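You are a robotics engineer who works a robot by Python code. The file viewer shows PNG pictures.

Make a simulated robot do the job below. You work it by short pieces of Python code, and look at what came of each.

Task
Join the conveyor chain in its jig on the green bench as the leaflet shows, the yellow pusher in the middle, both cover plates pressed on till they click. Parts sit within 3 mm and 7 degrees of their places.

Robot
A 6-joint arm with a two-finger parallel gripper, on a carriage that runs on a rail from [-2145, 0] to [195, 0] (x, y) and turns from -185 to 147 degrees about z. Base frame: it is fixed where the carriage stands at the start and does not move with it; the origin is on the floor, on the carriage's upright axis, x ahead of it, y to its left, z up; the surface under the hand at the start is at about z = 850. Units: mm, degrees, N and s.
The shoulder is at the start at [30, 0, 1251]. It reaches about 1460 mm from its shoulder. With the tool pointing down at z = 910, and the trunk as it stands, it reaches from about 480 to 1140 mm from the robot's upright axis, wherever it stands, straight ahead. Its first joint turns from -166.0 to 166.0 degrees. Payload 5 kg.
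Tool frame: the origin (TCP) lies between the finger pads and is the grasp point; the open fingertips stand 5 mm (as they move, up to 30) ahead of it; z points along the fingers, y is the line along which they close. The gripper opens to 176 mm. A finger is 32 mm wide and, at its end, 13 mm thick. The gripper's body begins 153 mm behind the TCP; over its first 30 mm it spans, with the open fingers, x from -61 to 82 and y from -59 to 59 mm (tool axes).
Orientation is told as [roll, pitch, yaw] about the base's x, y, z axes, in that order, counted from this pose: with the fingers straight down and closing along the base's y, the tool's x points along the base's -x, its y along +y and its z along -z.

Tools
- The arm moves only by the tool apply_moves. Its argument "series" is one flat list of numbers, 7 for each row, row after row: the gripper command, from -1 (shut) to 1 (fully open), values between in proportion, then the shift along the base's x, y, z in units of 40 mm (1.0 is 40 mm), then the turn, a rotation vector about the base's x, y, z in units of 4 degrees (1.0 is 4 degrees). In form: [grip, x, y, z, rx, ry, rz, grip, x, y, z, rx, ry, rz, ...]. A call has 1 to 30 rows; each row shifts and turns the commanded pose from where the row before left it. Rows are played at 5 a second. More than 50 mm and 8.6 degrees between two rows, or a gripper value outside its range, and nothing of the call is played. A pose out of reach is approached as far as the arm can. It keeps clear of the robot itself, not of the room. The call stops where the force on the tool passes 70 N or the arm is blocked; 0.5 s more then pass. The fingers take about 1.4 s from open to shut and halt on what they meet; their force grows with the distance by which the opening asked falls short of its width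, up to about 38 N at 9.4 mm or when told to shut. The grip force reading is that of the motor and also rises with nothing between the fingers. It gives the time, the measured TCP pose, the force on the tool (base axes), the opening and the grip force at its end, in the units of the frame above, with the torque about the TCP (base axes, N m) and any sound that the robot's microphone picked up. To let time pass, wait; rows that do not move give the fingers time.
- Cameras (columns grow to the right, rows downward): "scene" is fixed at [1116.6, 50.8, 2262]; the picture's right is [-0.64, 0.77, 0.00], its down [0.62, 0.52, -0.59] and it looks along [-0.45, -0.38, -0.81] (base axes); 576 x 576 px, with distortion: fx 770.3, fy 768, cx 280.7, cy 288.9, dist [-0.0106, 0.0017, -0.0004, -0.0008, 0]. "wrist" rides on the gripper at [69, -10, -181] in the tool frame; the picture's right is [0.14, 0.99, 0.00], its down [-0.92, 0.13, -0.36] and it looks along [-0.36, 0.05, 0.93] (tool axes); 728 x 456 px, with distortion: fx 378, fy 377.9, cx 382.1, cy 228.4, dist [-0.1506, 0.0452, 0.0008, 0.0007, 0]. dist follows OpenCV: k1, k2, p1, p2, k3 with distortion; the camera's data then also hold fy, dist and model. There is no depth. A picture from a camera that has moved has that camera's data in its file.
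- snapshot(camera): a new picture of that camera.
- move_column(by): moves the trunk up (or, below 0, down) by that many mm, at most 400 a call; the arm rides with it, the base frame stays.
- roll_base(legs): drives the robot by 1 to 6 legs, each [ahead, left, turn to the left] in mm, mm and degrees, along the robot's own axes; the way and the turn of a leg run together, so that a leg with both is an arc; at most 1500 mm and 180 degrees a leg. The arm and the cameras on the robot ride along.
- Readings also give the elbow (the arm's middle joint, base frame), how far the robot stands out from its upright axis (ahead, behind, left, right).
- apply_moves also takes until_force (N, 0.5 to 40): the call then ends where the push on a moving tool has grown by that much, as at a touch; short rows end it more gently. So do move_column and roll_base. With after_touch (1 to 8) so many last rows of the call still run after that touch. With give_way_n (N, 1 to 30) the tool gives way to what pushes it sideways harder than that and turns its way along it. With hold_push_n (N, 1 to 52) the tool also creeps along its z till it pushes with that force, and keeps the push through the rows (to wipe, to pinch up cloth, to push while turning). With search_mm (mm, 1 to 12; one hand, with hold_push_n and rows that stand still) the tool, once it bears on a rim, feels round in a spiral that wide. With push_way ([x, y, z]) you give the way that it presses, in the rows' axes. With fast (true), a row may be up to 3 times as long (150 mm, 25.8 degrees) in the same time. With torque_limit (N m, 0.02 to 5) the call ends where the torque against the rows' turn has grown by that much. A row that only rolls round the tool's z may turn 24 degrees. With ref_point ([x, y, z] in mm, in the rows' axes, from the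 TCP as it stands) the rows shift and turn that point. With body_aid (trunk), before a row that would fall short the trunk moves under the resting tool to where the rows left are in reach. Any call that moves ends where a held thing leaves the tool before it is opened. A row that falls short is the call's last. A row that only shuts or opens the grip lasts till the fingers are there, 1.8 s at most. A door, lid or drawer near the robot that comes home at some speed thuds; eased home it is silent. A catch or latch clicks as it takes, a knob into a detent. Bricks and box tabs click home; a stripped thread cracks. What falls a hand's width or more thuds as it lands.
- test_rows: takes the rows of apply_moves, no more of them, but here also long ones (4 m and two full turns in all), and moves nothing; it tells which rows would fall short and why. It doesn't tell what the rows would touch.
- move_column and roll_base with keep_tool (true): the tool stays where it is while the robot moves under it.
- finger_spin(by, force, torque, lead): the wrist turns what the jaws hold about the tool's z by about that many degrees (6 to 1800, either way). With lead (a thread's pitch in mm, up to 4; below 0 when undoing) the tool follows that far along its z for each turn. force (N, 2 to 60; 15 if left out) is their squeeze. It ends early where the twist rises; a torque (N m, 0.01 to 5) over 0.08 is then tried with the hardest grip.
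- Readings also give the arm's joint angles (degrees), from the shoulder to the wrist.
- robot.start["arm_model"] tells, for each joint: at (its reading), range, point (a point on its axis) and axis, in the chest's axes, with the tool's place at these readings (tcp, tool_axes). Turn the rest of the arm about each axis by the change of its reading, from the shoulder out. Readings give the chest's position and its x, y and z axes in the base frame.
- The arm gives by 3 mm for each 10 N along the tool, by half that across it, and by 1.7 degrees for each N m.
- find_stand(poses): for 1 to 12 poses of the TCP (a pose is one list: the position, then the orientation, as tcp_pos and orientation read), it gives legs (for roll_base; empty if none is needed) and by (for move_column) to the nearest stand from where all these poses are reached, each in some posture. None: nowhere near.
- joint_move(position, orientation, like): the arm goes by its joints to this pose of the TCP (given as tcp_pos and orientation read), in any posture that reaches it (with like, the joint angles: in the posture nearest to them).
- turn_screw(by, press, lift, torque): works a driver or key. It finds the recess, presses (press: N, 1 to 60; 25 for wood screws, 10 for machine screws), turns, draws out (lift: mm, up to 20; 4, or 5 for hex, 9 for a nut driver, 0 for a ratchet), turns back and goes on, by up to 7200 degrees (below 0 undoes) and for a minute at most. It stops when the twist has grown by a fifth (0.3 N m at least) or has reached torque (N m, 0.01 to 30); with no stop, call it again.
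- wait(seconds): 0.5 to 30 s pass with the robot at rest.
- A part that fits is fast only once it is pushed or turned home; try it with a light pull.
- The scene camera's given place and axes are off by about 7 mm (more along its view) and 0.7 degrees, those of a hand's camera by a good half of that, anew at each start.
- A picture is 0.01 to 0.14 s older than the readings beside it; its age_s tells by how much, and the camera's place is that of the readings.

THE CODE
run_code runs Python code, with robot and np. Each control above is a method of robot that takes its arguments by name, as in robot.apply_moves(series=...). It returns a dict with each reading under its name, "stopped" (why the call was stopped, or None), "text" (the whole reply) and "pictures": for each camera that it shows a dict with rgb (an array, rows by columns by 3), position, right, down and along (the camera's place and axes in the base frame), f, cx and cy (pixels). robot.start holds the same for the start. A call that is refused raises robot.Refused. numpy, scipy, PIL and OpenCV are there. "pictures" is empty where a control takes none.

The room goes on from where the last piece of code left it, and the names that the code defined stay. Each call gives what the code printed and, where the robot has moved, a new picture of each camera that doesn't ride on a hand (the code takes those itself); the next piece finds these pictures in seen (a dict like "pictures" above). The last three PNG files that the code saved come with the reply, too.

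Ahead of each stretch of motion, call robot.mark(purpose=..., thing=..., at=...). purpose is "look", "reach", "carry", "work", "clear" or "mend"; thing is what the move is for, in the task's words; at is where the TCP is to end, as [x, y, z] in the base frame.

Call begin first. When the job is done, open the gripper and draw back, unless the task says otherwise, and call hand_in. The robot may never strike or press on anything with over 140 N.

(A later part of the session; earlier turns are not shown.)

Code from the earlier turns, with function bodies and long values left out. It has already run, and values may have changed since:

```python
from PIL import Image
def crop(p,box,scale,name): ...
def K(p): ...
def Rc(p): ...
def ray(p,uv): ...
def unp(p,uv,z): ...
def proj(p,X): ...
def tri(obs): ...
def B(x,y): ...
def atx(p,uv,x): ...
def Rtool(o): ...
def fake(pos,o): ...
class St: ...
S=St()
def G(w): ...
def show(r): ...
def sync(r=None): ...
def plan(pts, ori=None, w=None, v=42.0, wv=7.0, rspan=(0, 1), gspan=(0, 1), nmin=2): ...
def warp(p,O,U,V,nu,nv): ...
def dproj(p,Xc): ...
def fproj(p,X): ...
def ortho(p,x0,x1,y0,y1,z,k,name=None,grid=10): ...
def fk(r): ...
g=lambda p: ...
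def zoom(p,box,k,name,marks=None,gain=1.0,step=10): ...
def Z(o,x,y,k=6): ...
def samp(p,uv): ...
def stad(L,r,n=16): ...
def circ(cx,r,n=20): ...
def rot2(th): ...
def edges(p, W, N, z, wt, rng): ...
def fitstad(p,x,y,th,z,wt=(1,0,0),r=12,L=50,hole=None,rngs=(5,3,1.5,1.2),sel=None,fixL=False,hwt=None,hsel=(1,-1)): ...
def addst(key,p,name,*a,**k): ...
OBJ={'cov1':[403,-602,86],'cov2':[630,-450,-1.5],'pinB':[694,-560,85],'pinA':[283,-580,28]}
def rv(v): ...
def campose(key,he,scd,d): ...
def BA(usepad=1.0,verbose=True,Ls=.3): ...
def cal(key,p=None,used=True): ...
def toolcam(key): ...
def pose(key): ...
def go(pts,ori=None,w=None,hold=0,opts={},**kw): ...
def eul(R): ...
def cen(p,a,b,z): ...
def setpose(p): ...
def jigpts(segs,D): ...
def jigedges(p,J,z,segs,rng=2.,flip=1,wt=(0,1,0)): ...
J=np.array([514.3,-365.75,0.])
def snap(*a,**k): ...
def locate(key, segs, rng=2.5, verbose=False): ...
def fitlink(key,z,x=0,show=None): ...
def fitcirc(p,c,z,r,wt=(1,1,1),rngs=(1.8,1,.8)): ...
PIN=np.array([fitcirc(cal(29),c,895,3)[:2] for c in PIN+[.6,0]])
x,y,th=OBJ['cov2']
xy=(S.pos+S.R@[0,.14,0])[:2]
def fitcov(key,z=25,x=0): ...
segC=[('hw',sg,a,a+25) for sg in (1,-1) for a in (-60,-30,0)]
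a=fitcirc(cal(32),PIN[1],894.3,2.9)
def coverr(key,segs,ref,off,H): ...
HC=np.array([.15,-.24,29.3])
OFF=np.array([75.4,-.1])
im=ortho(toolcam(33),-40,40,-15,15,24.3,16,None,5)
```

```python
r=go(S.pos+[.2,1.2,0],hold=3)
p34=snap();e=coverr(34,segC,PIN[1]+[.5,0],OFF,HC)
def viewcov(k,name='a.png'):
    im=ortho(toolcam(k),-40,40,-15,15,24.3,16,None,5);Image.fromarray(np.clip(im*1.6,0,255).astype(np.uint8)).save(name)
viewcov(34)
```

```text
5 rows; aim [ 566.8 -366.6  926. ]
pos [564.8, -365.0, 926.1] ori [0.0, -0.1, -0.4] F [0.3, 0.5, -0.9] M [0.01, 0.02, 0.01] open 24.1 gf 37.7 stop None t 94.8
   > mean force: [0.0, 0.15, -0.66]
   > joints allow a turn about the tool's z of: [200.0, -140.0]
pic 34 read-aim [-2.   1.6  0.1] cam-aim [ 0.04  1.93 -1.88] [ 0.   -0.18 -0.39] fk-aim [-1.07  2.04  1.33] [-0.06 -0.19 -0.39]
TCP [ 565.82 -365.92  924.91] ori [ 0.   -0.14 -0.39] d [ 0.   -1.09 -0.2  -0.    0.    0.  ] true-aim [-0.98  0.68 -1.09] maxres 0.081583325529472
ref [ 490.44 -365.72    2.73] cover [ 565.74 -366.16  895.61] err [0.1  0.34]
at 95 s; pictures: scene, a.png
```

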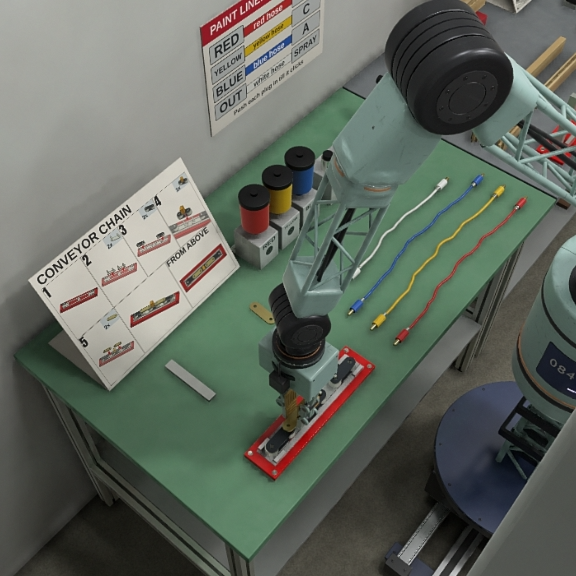

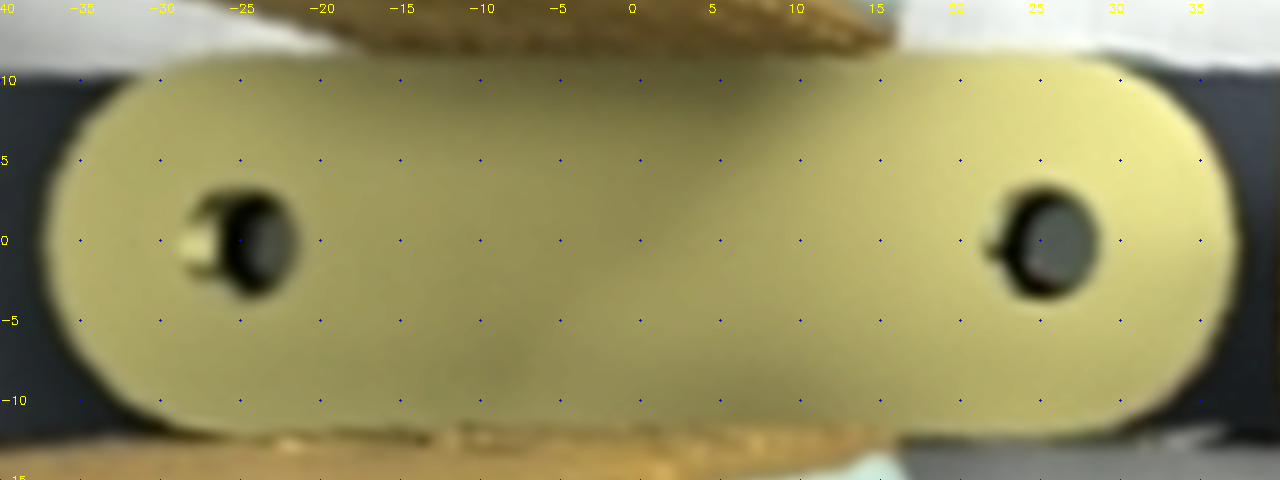

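```python
r=go(S.pos+[0,.15,-12],v=1.0,opts=dict(until_force=8))
p35=snap();e=coverr(35,segC,PIN[1]+[.5,0],OFF,HC);fitcov(35,24.3)
viewcov(35)
```

```text
17 rows; aim [ 566.8  -366.47  915.78]
pos [565.8, -365.3, 915.8] ori [-0.1, 0.0, -0.4] F [0.5, -0.5, 0.0] M [-0.02, 0.07, 0.01] open 24.1 gf 37.3 stop stopped in row 17: the force on the tool changed by as much as was asked; the commanded pose now lies on the row's line, as far along as the tool got t 98.7
   > joints allow a turn about the tool's z of: [200.0, -140.0]
   > heard: snap
   > stopped in row 17: the force on the tool changed by as much as was asked; the commanded pose now lies on the row's line, as far along as the tool got
pic 35 read-aim [-1.    1.17  0.02] cam-aim [-1.08  0.94  0.75] [-0.06  0.04 -0.37] fk-aim [-1.87  1.7   2.41] [-0.1  -0.05 -0.4 ]
TCP [ 565.76 -365.54  916.06] ori [-0.08  0.02 -0.34] d [ 0.   -0.13 -0.11 -0.    0.    0.04] true-aim [-1.04  0.93  0.28] maxres 0.049195533672424574
ref [ 490.31 -365.74    2.77] cover [ 565.6  -365.82  886.76] err [ 0.12 -0.02]
cover 24.3 [-0.09 -0.12  0.06 50.29 12.    3.33] 0.11182745187604093
at 99 s; pictures: scene, a.png
```

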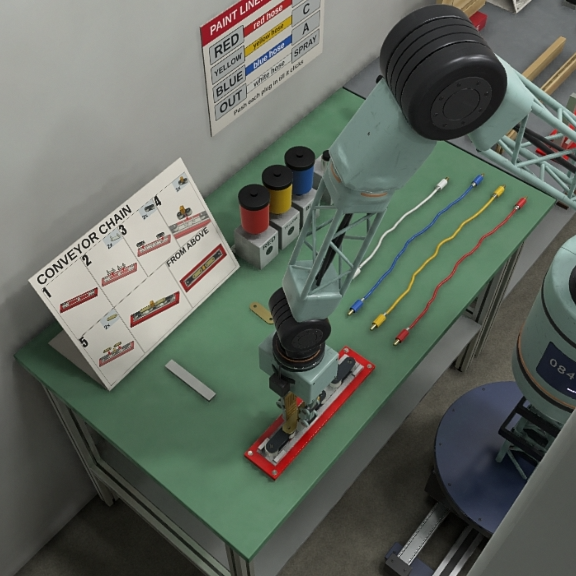

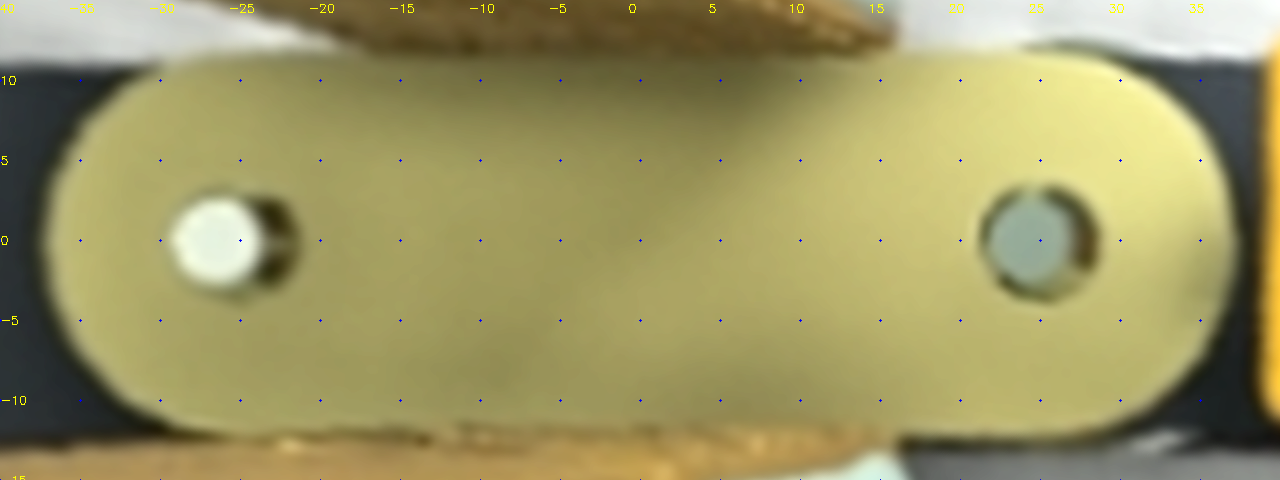

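```python
robot.mark(purpose='work',thing='first cover plate: press home and check with a light pull',at=[566,-366,916])
z0=S.pos[2]
r=go(S.pos+[0,0,-8],v=1.5,opts=dict(until_force=22))
print('after press',S.pos)
r=go([*S.pos[:2],z0+3.2],v=1.5,hold=3)
p36=snap('b.png');e=coverr(36,segC,PIN[1]+[.5,0],OFF,HC);fitcov(36,24.3)
viewcov(36)
```

```text
8 rows; aim [ 566.8  -366.47  907.78]
pos [566.1, -365.4, 915.7] ori [-0.1, -0.1, -0.4] F [-1.0, 1.2, 19.4] M [-0.02, 0.17, 0.01] open 24.1 gf 37.6 stop None t 100.4
   > joints allow a turn about the tool's z of: [200.0, -140.0]
after press [ 566.8  -366.47  907.78]
13 rows; aim [ 566.8  -366.47  918.98]
pos [563.8, -364.8, 917.7] ori [0.0, -0.1, -0.4] F [0.4, 0.8, -4.4] M [-0.01, -0.03, 0.0] open 24.1 gf 37.5 stop None t 103.1
   > mean force: [0.21, -0.02, -4.31]
   > joints allow a turn about the tool's z of: [200.0, -140.0]
pic 36 read-aim [-3.    1.67 -1.28] cam-aim [-1.34  2.61 -0.56] [-0.05 -0.03 -0.42] fk-aim [-1.58  2.21  1.27] [-0.07 -0.19 -0.39]
TCP [ 564.63 -365.36  918.06] ori [-0.02 -0.06 -0.41] d [ 0.   -1.03 -0.   -0.    0.    0.  ] true-aim [-2.17  1.12 -0.92] maxres 0.0703288079972495
ref [ 489.42 -365.81    2.75] cover [ 564.51 -365.61  888.76] err [ 0.31 -0.31]
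cover 24.3 [-0.05 -0.14  0.01 50.43 11.97  3.33] 0.11093103452106101
at 103 s; pictures: scene, b.png, a.png
```

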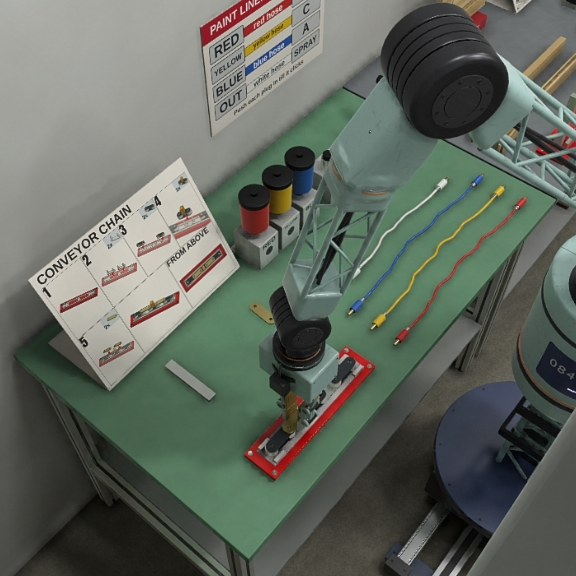

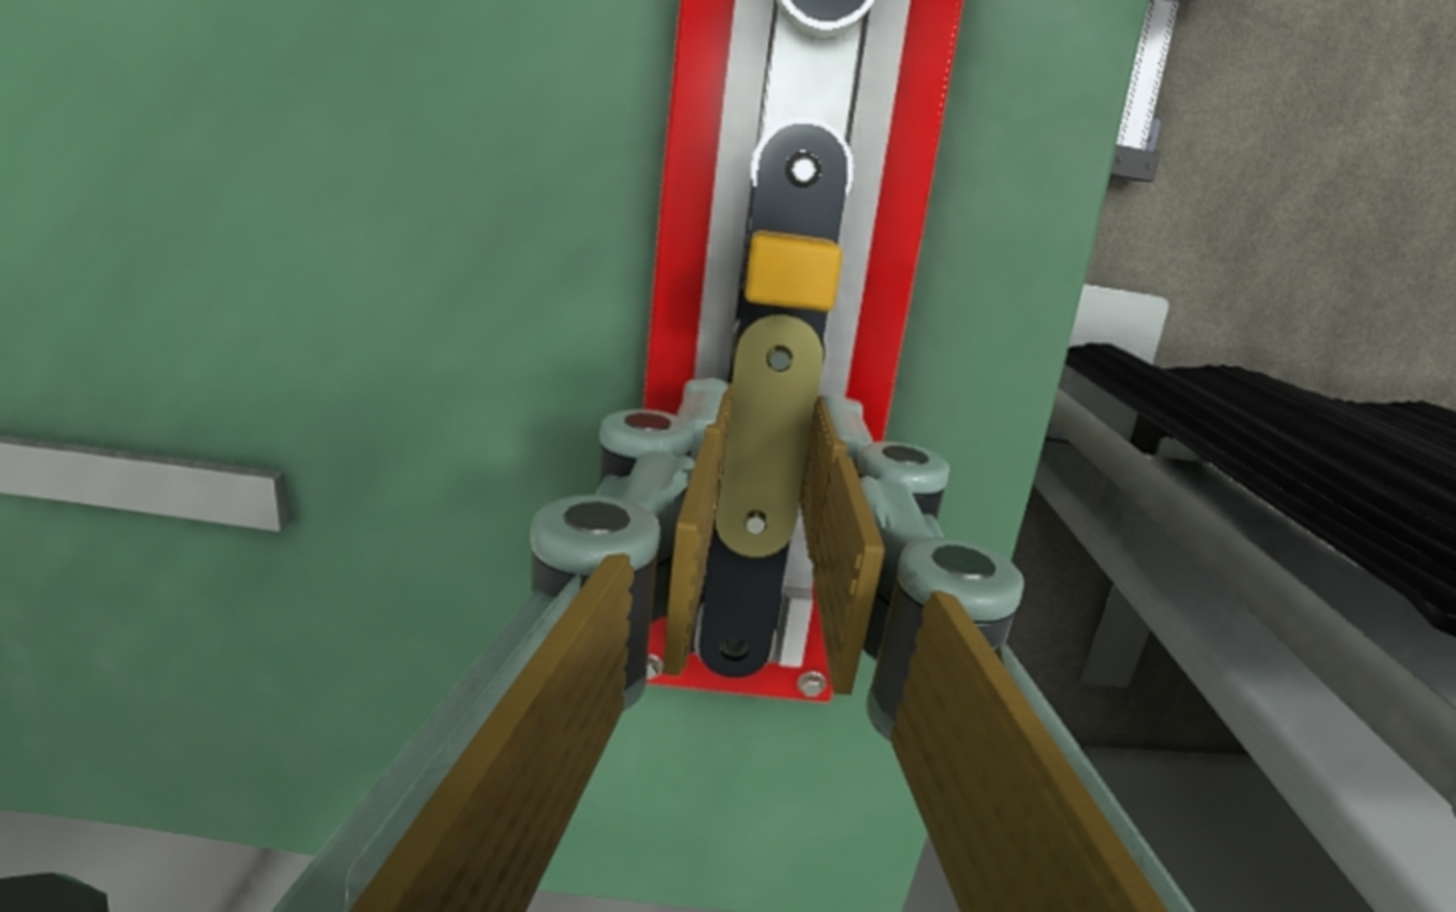

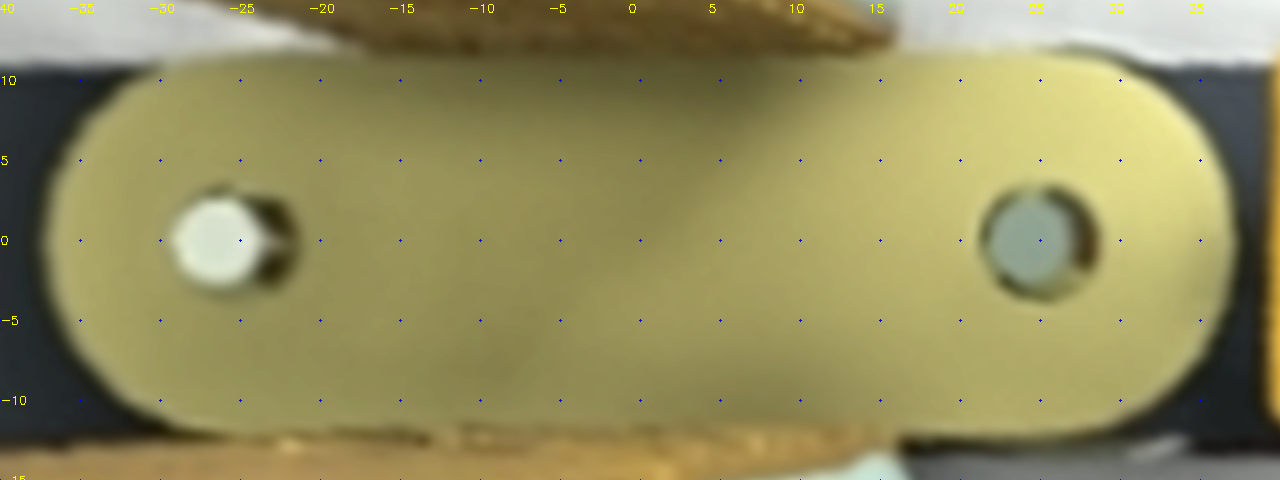

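```python
r=go([*S.pos[:2],z0-.8],v=2,hold=2)
assert r['ft_force'][2]>-2
robot.mark(purpose='clear',thing='first cover plate',at=[567,-366,945])
r=go(S.pos,w=37,gspan=(0,.5),hold=1)
x,y,th=OBJ['cov1'];th-=180
robot.mark(purpose='reach',thing='second cover plate',at=[396,-602,881])
r=go([S.pos+[0,0,30],S.pos+[0,0,60],[x+.6,y-1,965],[x+.6,y-1,903]],(0,0,th),wv=8.2,hold=2,rspan=(.08,.92))
p37=snap('a.png')
z=p37['tcp'][2]-855
f=fitstad(toolcam(37),0,0,0,z,hole=3.5);print(z,f['q'],f['mad'])
```

```text
4 rows; aim [ 566.8  -366.47  914.98]
pos [564.9, -365.2, 916.5] ori [0.0, -0.1, -0.4] F [0.7, 0.5, 2.5] M [-0.02, 0.03, 0.03] open 24.1 gf 38.1 stop None t 104.0
   > mean force: [-0.35, 0.8, 2.29]
   > joints allow a turn about the tool's z of: [200.0, -140.0]
3 rows; aim [ 566.8  -366.47  914.98]
pos [565.7, -364.6, 915.5] ori [-0.1, 0.0, -0.4] F [-0.4, 0.3, -0.5] M [-0.02, -0.01, 0.0] open 36.7 gf 0.0 stop None t 105.0
   > mean force: [-0.14, 0.38, 0.6]
   > joints allow a turn about the tool's z of: [200.0, -140.0]
21 rows; aim [ 396.36 -603.24  903.  ]
pos [395.0, -600.4, 902.8] ori [-0.4, 0.2, -94.3] F [-0.5, -0.1, 0.2] M [-0.02, 0.01, 0.02] open 36.7 gf 0.1 stop None t 109.3
   > mean force: [0.08, -0.2, -0.34]
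   > joints allow a turn about the tool's z of: [130.0, -210.0]
pic 37 read-aim [-1.36  2.84 -0.2 ] cam-aim [-0.33  1.08 -0.66] [ -0.47   0.15 -94.33] fk-aim [-1.5   3.96  1.98] [ -0.38   0.23 -94.33]
47.56971861259888 [-0.96  0.85 -0.11 49.93 12.01  3.52] 0.08910896610205299
at 109 s; pictures: scene, a.png
```

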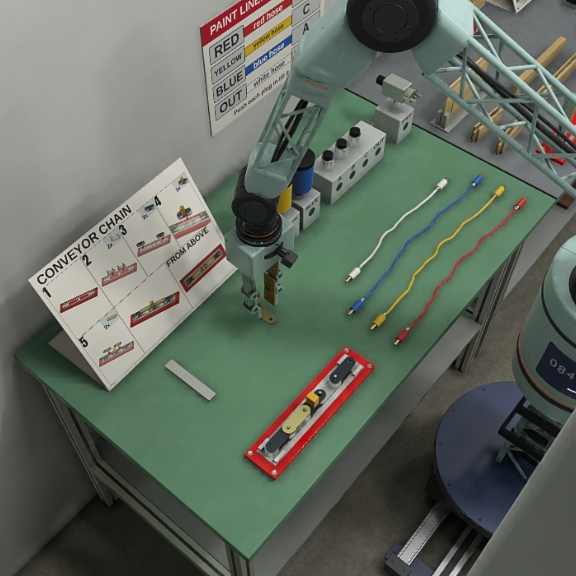

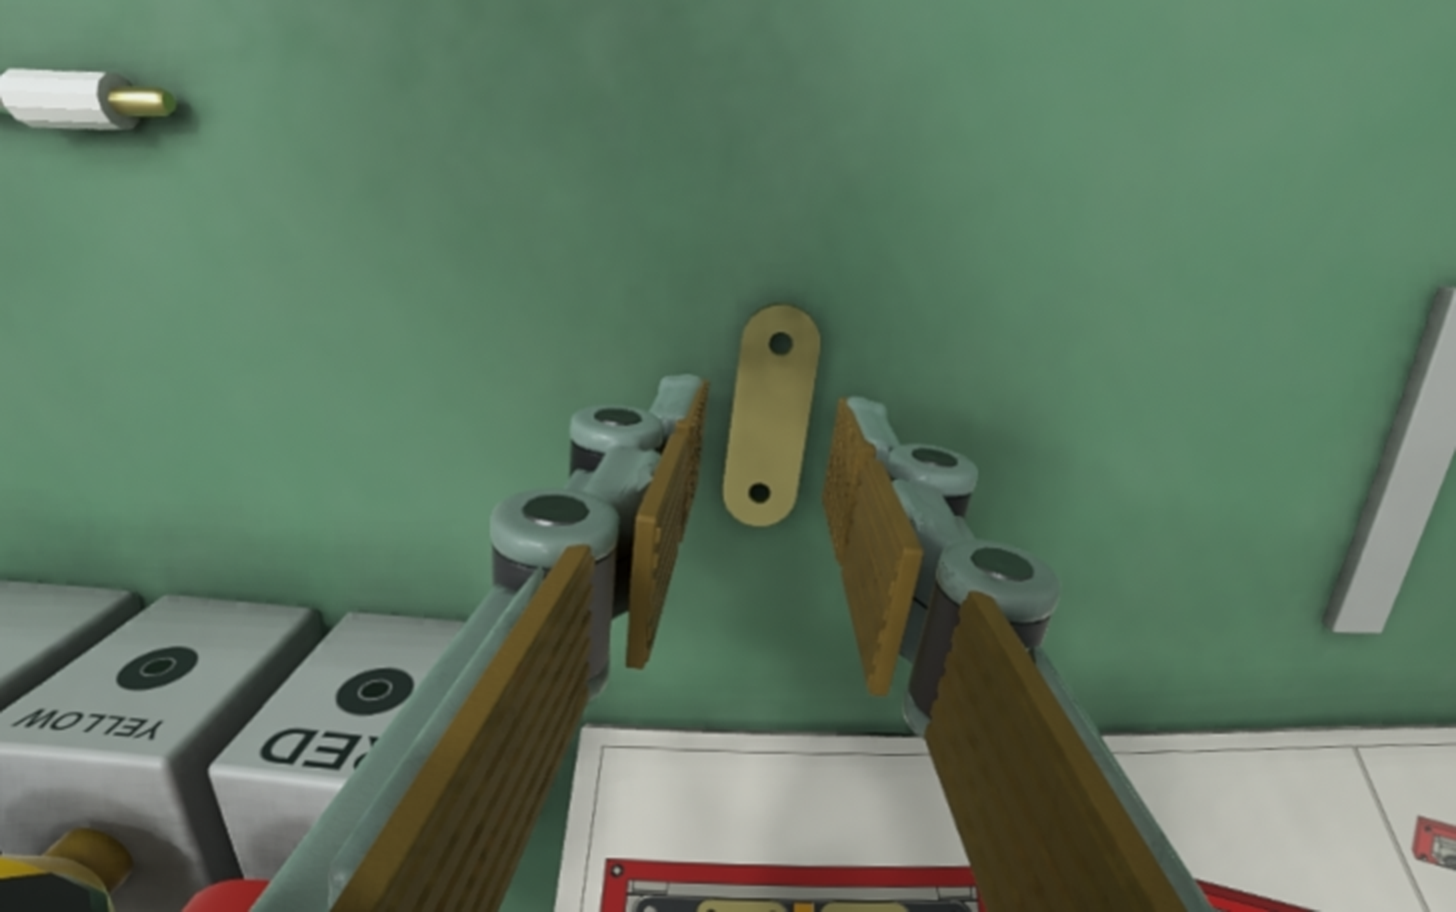

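```python
xy=(S.pos+S.R@[-.8,.6,0])[:2]
r=go([[*xy,894],[*xy,884]],(.3,-.15,th+.1),v=15)
r=go([*xy,877],v=1.2,opts=dict(until_force=3))
r=go(S.pos+[0,0,0.5],w=12,gspan=(0,.5),hold=2)
p38=snap();q=fitcov(38,24.5)
assert 23<r['opening']<24.6 and abs(q[0])<3 and abs(q[2])<1
robot.mark(purpose='carry',thing='second cover plate onto its two pins',at=[465,-366,916])
X=465.3+q[0]
r=go([[*S.pos[:2],965],[X,-367,975],[X,-367,928.5]],(0.15,0,0.1),v=36,wv=8.2,rspan=(.06,.88),hold=3)
p39=snap('a.png')
q=fitcov(39,24.5);viewcov(39,'b.png')
segD=[('hw',sg,a,a+20) for sg in (1,-1) for a in (-106,-86)]+[('hw',sg,a,a+25) for sg in (1,-1) for a in (50,75)]+[('end',-1,14,23),('end',-1,-23,-14)]
t,R=locate(39,segD,verbose=True)
ortho(cal(39),360,610,-390,-340,894.3,6,'c.png',5);
```

```text
2 rows; aim [ 396.9  -604.09  884.  ]
pos [394.1, -601.4, 883.3] ori [0.0, -0.1, -94.3] F [0.4, -0.3, 0.1] M [-0.01, 0.0, 0.02] open 36.7 gf 0.0 stop None t 110.2
   > joints allow a turn about the tool's z of: [130.0, -210.0]
8 rows; aim [ 396.9  -604.09  879.9 ]
pos [395.9, -602.2, 879.9] ori [0.0, -0.2, -94.3] F [-0.6, -0.3, 0.5] M [0.0, -0.01, 0.0] open 36.7 gf 0.1 stop stopped in row 7: the force on the tool changed by as much as was asked; the commanded pose now lies on the row's line, as far along as the tool got t 112.2
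   > joints allow a turn about the tool's z of: [130.0, -210.0]
   > stopped in row 7: the force on the tool changed by as much as was asked; the commanded pose now lies on the row's line, as far along as the tool got
4 rows; aim [ 396.9  -604.09  880.4 ]
pos [395.9, -602.2, 879.9] ori [0.0, -0.1, -94.3] F [0.4, 0.5, -1.0] M [0.02, -0.02, -0.01] open 24.1 gf 37.1 stop None t 113.5
   > mean force: [-0.13, -0.17, -0.16]
   > joints allow a turn about the tool's z of: [130.0, -210.0]
pic 38 read-aim [-1.    1.89 -0.5 ] cam-aim [ 1.27  0.77 -0.51] [ -0.03  -0.08 -94.4 ] fk-aim [-1.13  2.19  0.32] [  0.    -0.11 -94.41]
cover 24.5 [ 0.96 -0.15  0.17 50.19 11.99  3.38] 0.010544188586531611
22 rows; aim [ 466.26 -367.    928.5 ]
pos [464.7, -365.9, 927.7] ori [0.0, 0.0, -0.2] F [0.2, 0.1, -0.3] M [-0.01, 0.01, 0.0] open 24.1 gf 37.1 stop None t 118.0
   > mean force: [-0.26, -0.07, -0.88]
   > joints allow a turn about the tool's z of: [210.0, -130.0]
pic 39 read-aim [-1.56  1.1  -0.8 ] cam-aim [ 0.08  0.31 -0.81] [-0.14 -0.01 -0.13] fk-aim [-1.16  1.    1.15] [-0.07 -0.06 -0.1 ]
cover 24.5 [ 1.11 -0.23  0.12 50.28 11.99  3.26] 0.10210941769180515
[('hw', 1, np.float64(-0.02)), ('hw', 1, np.float64(0.01)), ('hw', -1, np.float64(0.0)), ('hw', -1, np.float64(0.03)), ('hw', 1, np.float64(0.08)), ('hw', 1, np.float64(0.01)), ('hw', -1, np.float64(-1.39)), ('hw', -1, np.float64(0.03)), ('end', -1, np.float64(-0.02)), ('end', -1, np.float64(0.02))]
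TCP [ 463.89 -366.67  927.1 ] ori [-0.07  0.01 -0.09] d [-1.63 -0.37 -0.59 -0.    0.02  0.07] true-aim [-2.37  0.33 -1.4 ] maxres 1.3948816904541346
at 118 s; pictures: scene, a.png, b.png, c.png
```

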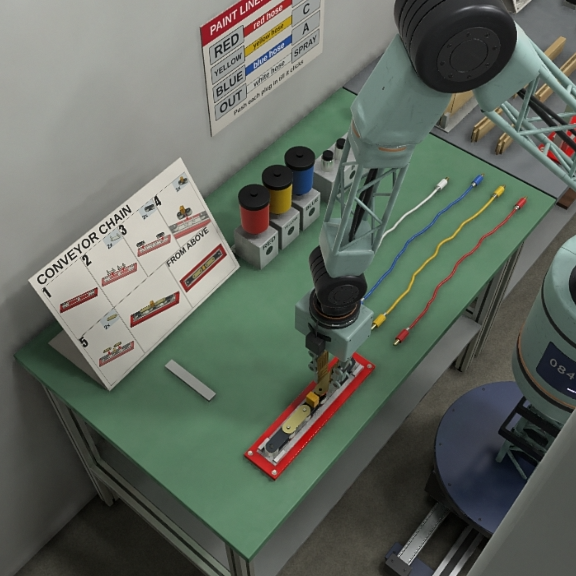

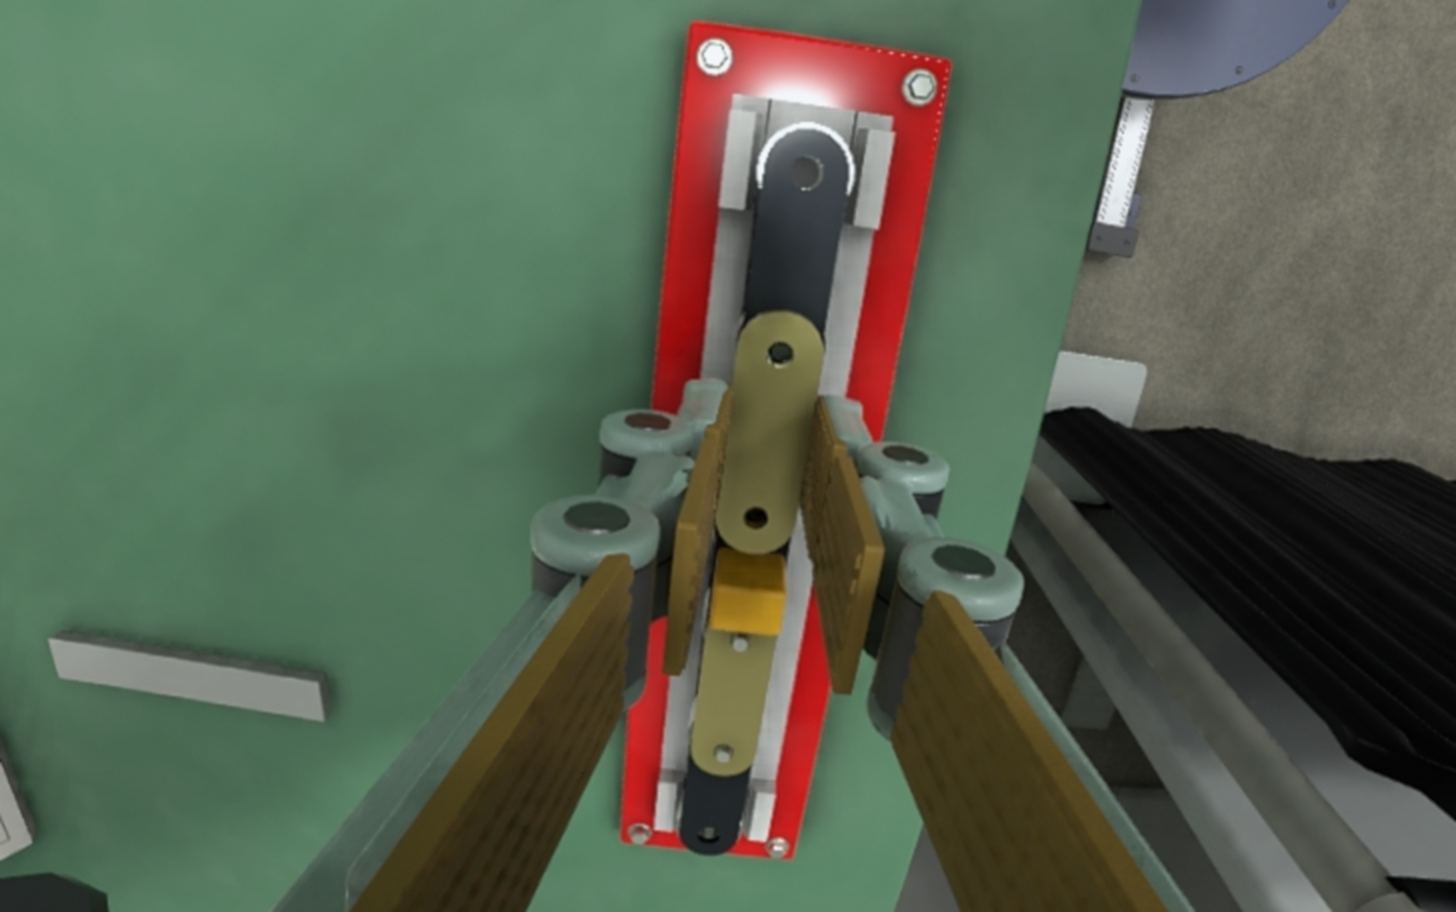

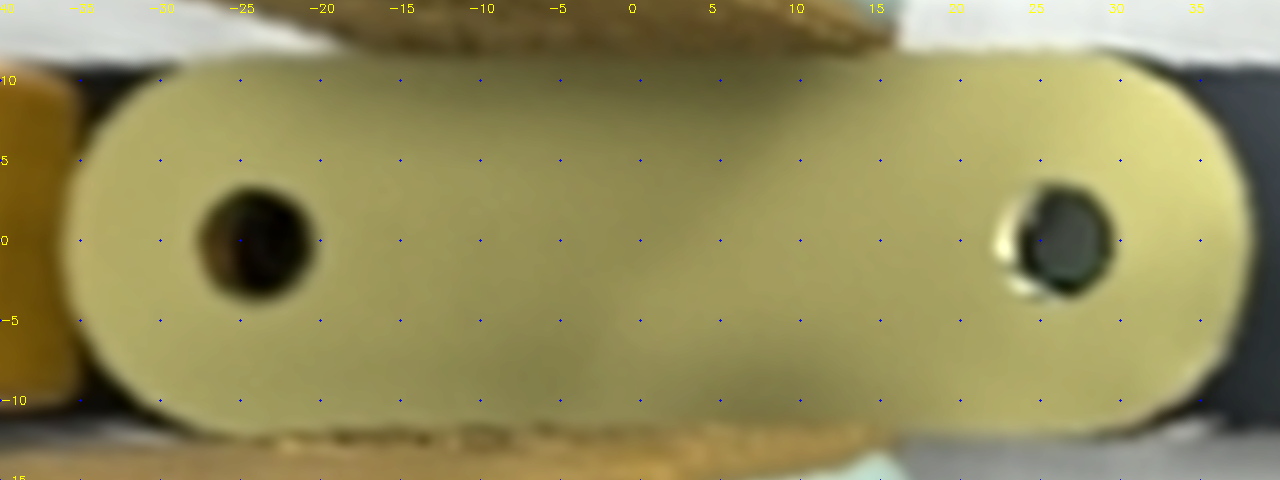

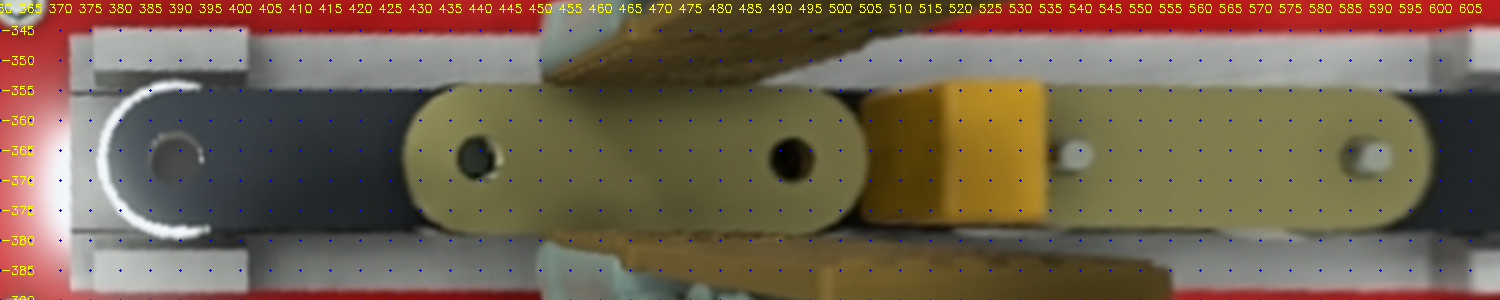

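```python
segD=[s_ for s_ in segD if not(s_[0]=='hw' and s_[1]==-1 and s_[2]==50)]
HD=np.array([1.1,-.22,29.4])
def coverr2(key):
    t,R=locate(key,segD);q=cal(key)
    a=fitcirc(q,(389.3,-366),886.5,12,wt=(-1,-1,-1),rngs=(2,1,.8));b=fitcirc(q,(539.3,-365.8),894.3,2.9,wt=(0,0,1),rngs=(2.2,1.2,.8));c=t+R@HD
    e=np.array([(a[0]+b[0])/2,-365.88])-c[:2];print(a,b,'cover',c,'err',e);return e
e=coverr2(39)
r=go(S.pos+[.95,.8,-1.8],hold=3)
p40=snap();e=coverr2(40);viewcov(40)
```

```text
TCP [ 463.89 -366.69  927.29] ori [-0.07  0.   -0.11] d [-1.63 -0.39 -0.4  -0.    0.01  0.06] true-aim [-2.37  0.31 -1.21] maxres 0.05672774427407745
[ 389.4  -365.86   11.99] [ 539.49 -365.84    2.54] cover [ 462.79 -366.94  897.89] err [1.65 1.06]
5 rows; aim [ 467.21 -366.2   926.7 ]
pos [465.8, -365.5, 927.1] ori [0.0, 0.0, -0.2] F [0.4, 0.7, 0.0] M [0.03, -0.02, -0.01] open 24.1 gf 37.4 stop None t 119.1
   > mean force: [-0.08, -0.05, -0.97]
   > joints allow a turn about the tool's z of: [210.0, -130.0]
pic 40 read-aim [-1.41  0.7   0.4 ] cam-aim [ 0.06  1.06 -0.94] [-0.13  0.02 -0.19] fk-aim [-1.25  2.07  0.96] [-0.01  0.01 -0.1 ]
TCP [ 465.39 -365.39  925.78] ori [-0.07  0.03 -0.1 ] d [-1.15 -0.07 -0.65 -0.    0.02  0.1 ] true-aim [-1.82  0.81 -0.92] maxres 0.1010404237704634
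[ 389.35 -365.95   11.97] [ 539.62 -365.81    2.58] cover [ 464.28 -365.64  896.38] err [ 0.21 -0.24]
at 119 s; pictures: scene, a.png
```

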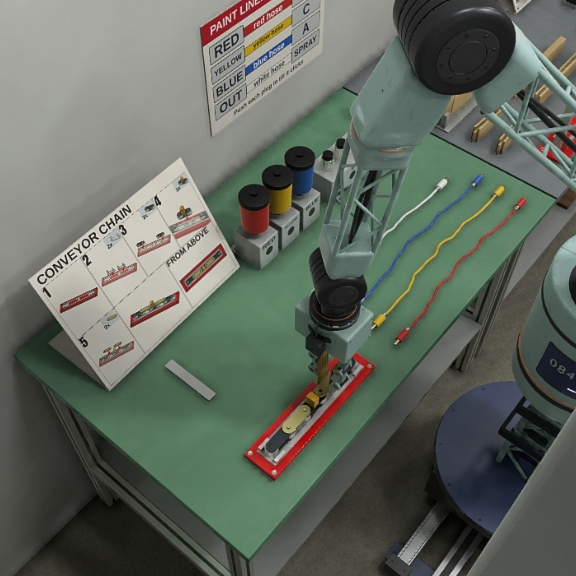

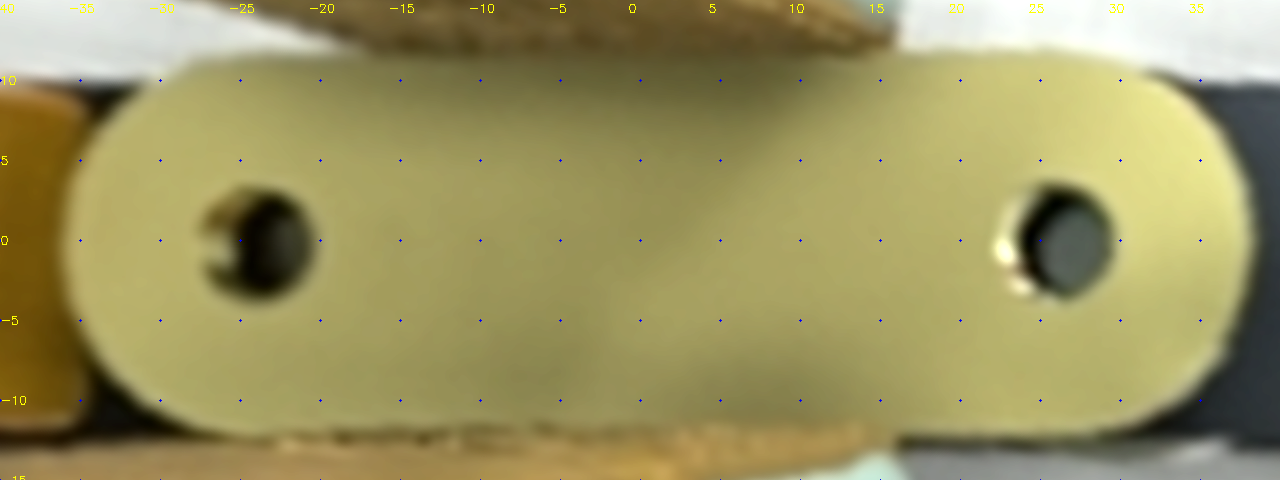

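```python
robot.mark(purpose='work',thing='second cover plate: press on till it clicks and check with a light pull',at=[466,-366,916])
r=go(S.pos+[0,-.1,-14],v=1.0,opts=dict(until_force=8))
p41=snap();e=coverr2(41);fitcov(41,24.5);viewcov(41)
```

```text
19 rows; aim [ 467.21 -366.27  917.11]
pos [466.7, -364.2, 917.1] ori [0.0, -0.1, -0.2] F [-1.3, -0.6, 0.2] M [0.02, -0.03, 0.04] open 24.1 gf 37.3 stop stopped in row 15: the force on the tool changed by as much as was asked; the commanded pose now lies on the row's line, as far along as the tool got t 122.6
   > joints allow a turn about the tool's z of: [210.0, -130.0]
   > heard: snap
   > stopped in row 15: the force on the tool changed by as much as was asked; the commanded pose now lies on the row's line, as far along as the tool got
pic 41 read-aim [-0.51  2.07 -0.01] cam-aim [-0.57  1.62 -1.21] [-0.09 -0.01 -0.06] fk-aim [-1.73  2.75  0.34] [ 0.01 -0.   -0.1 ]
TCP [ 464.92 -365.06  915.84] ori [-0.04 -0.04 -0.12] d [-1.75 -0.64 -0.66 -0.    0.01  0.01] true-aim [-2.29  1.21 -1.27] maxres 0.09011819454176617
[ 389.36 -365.88   11.97] [ 539.57 -365.94    2.52] cover [ 463.84 -365.3   886.44] err [ 0.63 -0.58]
cover 24.5 [ 0.92 -0.15  0.18 50.52 11.97  3.39] 0.09910781292454729
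at 123 s; pictures: scene, a.png
```

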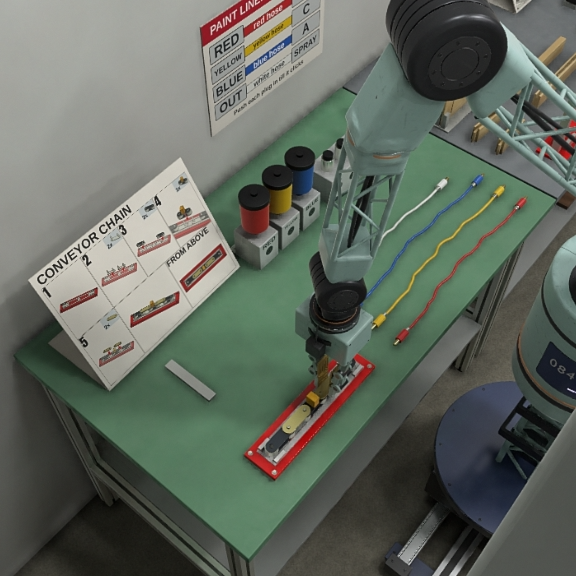

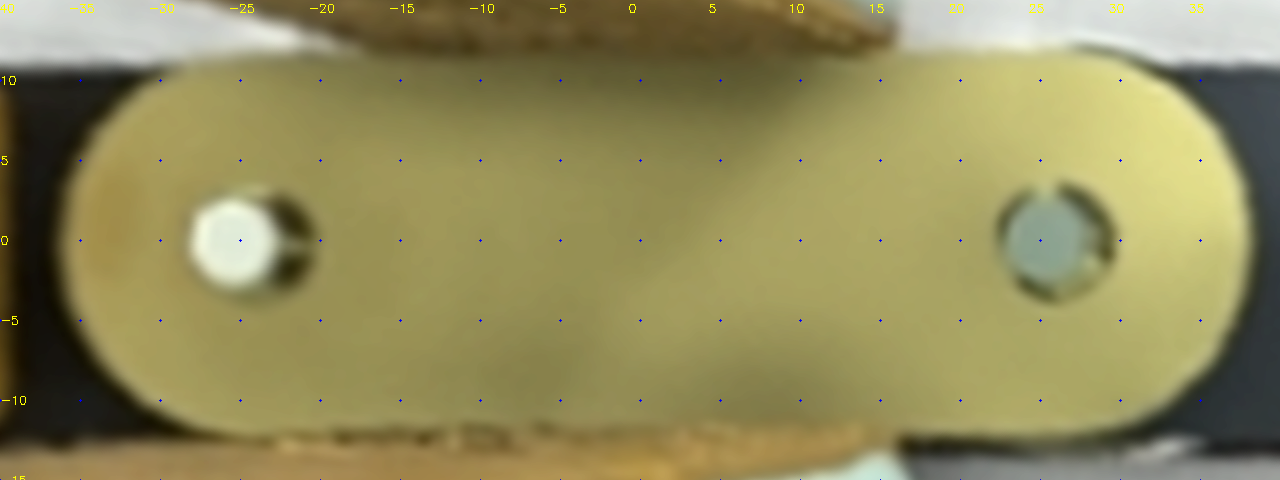

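```python
z0=S.pos[2]
r=go(S.pos+[0,0,-8],v=1.5,opts=dict(until_force=24))
r=go([*S.pos[:2],z0+3.0],v=1.8,hold=3)
p42=snap();e=coverr2(42);fitcov(42,24.5);viewcov(42)
```

```text
8 rows; aim [ 467.21 -366.27  909.11]
pos [466.7, -364.2, 917.0] ori [-0.1, -0.1, -0.2] F [-0.4, 0.8, 19.6] M [0.07, 0.09, -0.01] open 24.1 gf 37.5 stop None t 124.3
   > joints allow a turn about the tool's z of: [210.0, -130.0]
12 rows; aim [ 467.21 -366.27  920.11]
pos [466.2, -365.0, 917.3] ori [0.0, 0.1, -0.2] F [-0.4, 0.2, -5.0] M [0.01, 0.05, 0.06] open 24.1 gf 37.5 stop None t 126.8
   > mean force: [-0.17, 0.26, -4.58]
   > joints allow a turn about the tool's z of: [210.0, -130.0]
pic 42 read-aim [-1.01  1.27 -2.81] cam-aim [ 0.1  -0.66 -2.71] [-0.1   0.07 -0.1 ] fk-aim [-1.04  1.75 -1.29] [ 0.04  0.11 -0.1 ]
TCP [ 465.49 -365.74  917.13] ori [-0.05  0.09 -0.09] d [-1.27  0.22 -0.22  0.    0.01  0.06] true-aim [-1.72  0.53 -2.98] maxres 0.039855661371255735
[ 389.4  -366.53   12.02] [ 539.86 -366.24    2.51] cover [ 464.34 -365.98  887.73] err [0.29 0.1 ]
cover 24.5 [ 0.91 -0.14  0.08 50.48 12.    3.44] 0.0976814149873988
at 127 s; pictures: scene, a.png
```

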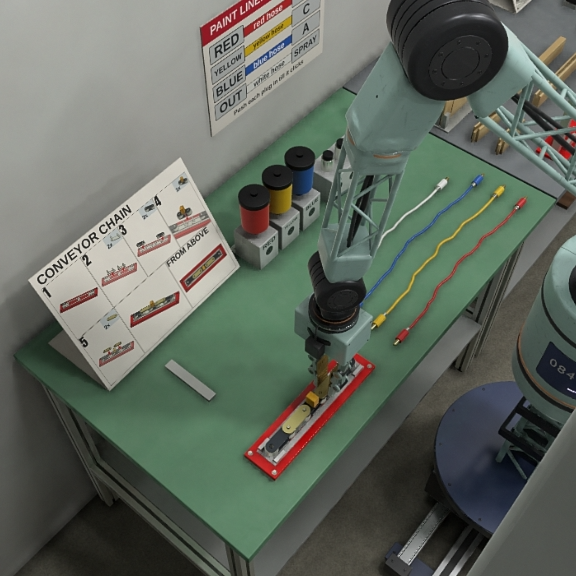

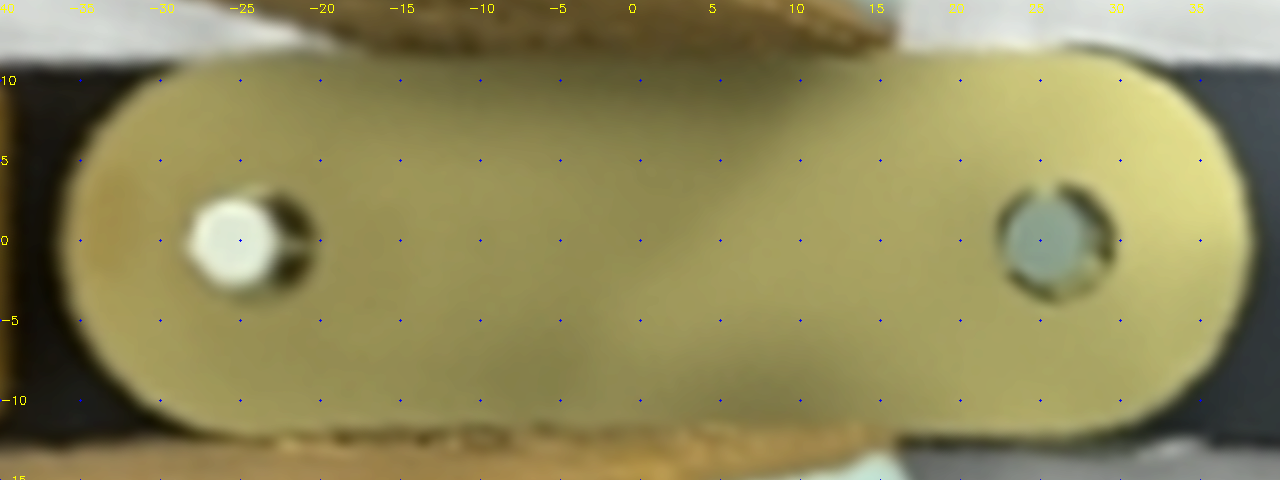

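```python
r=go([*S.pos[:2],z0-1.0],v=2,hold=2)
assert r['ft_force'][2]>-2
robot.mark(purpose='clear',thing='joined conveyor chain',at=[467,-366,1070])
r=go(S.pos,w=40,gspan=(0,.5),hold=1)
r=go([*S.pos[:2],975],w=110,v=25,hold=2)
p43=snap('a.png')
segF=[('hw',sg,a,a+20) for sg in (1,-1) for a in (-106,-60,-10,40,86)]+[('end',-1,14,23),('end',-1,-23,-14)]
locate(43,segF,verbose=True);q=cal(43)
for n,x,z,kw in (('link',414.3,886.5,dict(wt=(0,-1,0),sel=lambda P:P[:,0]<5,fixL=True)),('cover',464.3,891.5,dict(wt=(.5,.5,-1))),('cover',564.3,891.5,dict(wt=(.5,.5,-1),sel=lambda P:P[:,0]>-20,fixL=True)),('link',614.3,886.5,dict(wt=(-1,0,0),sel=lambda P:P[:,0]>-5,fixL=True))):
    f=fitstad(q,x,J[1],0,z,rngs=(2.5,1.5,1,1),**kw);print(n,f['q'][:3]-[x,J[1],0],f['q'][3:5])
ortho(q,350,680,-410,-320,889,4.5,'b.png',10)
r=go([*S.pos[:2],1070],w=176,v=35,hold=1)
fs=robot.snapshot(camera='scene')['pictures']['scene'];crop(fs,(230,330,390,490),6,'c.png')
```

```text
4 rows; aim [ 467.21 -366.27  916.11]
pos [467.8, -364.0, 916.0] ori [-0.1, -0.1, -0.2] F [1.2, -0.8, 1.5] M [-0.02, -0.03, 0.02] open 24.1 gf 37.0 stop None t 127.7
   > mean force: [0.57, -0.97, 1.12]
   > joints allow a turn about the tool's z of: [210.0, -130.0]
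3 rows; aim [ 467.21 -366.27  916.11]
pos [466.8, -364.8, 914.9] ori [-0.1, -0.1, -0.2] F [0.9, 0.4, 0.5] M [-0.02, -0.01, -0.02] open 39.9 gf 0.1 stop None t 128.9
   > mean force: [0.2, -0.3, 0.32]
   > joints allow a turn about the tool's z of: [210.0, -130.0]
6 rows; aim [ 467.21 -366.27  975.  ]
pos [466.1, -364.7, 973.9] ori [0.0, 0.0, -0.2] F [0.3, -0.1, -0.5] M [0.03, 0.03, 0.05] open 110.0 gf 0.0 stop None t 130.3
   > mean force: [-0.31, 0.54, 0.21]
   > joints allow a turn about the tool's z of: [210.0, -130.0]
pic 43 read-aim [-1.11  1.57 -1.1 ] cam-aim [-0.19  2.7  -0.66] [ 0.05  0.06 -0.03] fk-aim [-1.08  2.44 -0.08] [ 0.04 -0.03 -0.09]
[('hw', 1, np.float64(0.04)), ('hw', 1, np.float64(0.08)), ('hw', 1, np.float64(-0.07)), ('hw', 1, np.float64(0.07)), ('hw', 1, np.float64(0.01)), ('hw', -1, np.float64(-0.01)), ('hw', -1, np.float64(-0.06)), ('hw', -1, np.float64(-0.06)), ('hw', -1, np.float64(0.03)), ('hw', -1, np.float64(-0.02)), ('end', -1, np.float64(0.0)), ('end', -1, np.float64(-0.0))]
TCP [ 465.25 -364.72  972.59] ori [ 0.02  0.03 -0.12] d [-1.31 -0.59 -1.53 -0.    0.01 -0.01] true-aim [-1.96  1.55 -2.41] maxres 0.08022789856645574
link [ 0.82 -0.61 -0.33] [50.   12.34]
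cover [-0.25  0.14 -0.16] [50.21 12.05]
cover [-0.18 -0.6   0.1 ] [50.   11.95]
link [-0.57 -1.02 -0.96] [50.   11.91]
5 rows; aim [ 467.21 -366.27 1070.  ]
pos [465.5, -364.2, 1069.2] ori [0.1, -0.1, -0.2] F [-0.3, -0.4, -0.2] M [0.02, -0.02, 0.04] open 175.5 gf 0.0 stop None t 131.7
   > joints allow a turn about the tool's z of: [210.0, -130.0]
at 132 s; pictures: scene, a.png, b.png, c.png
```

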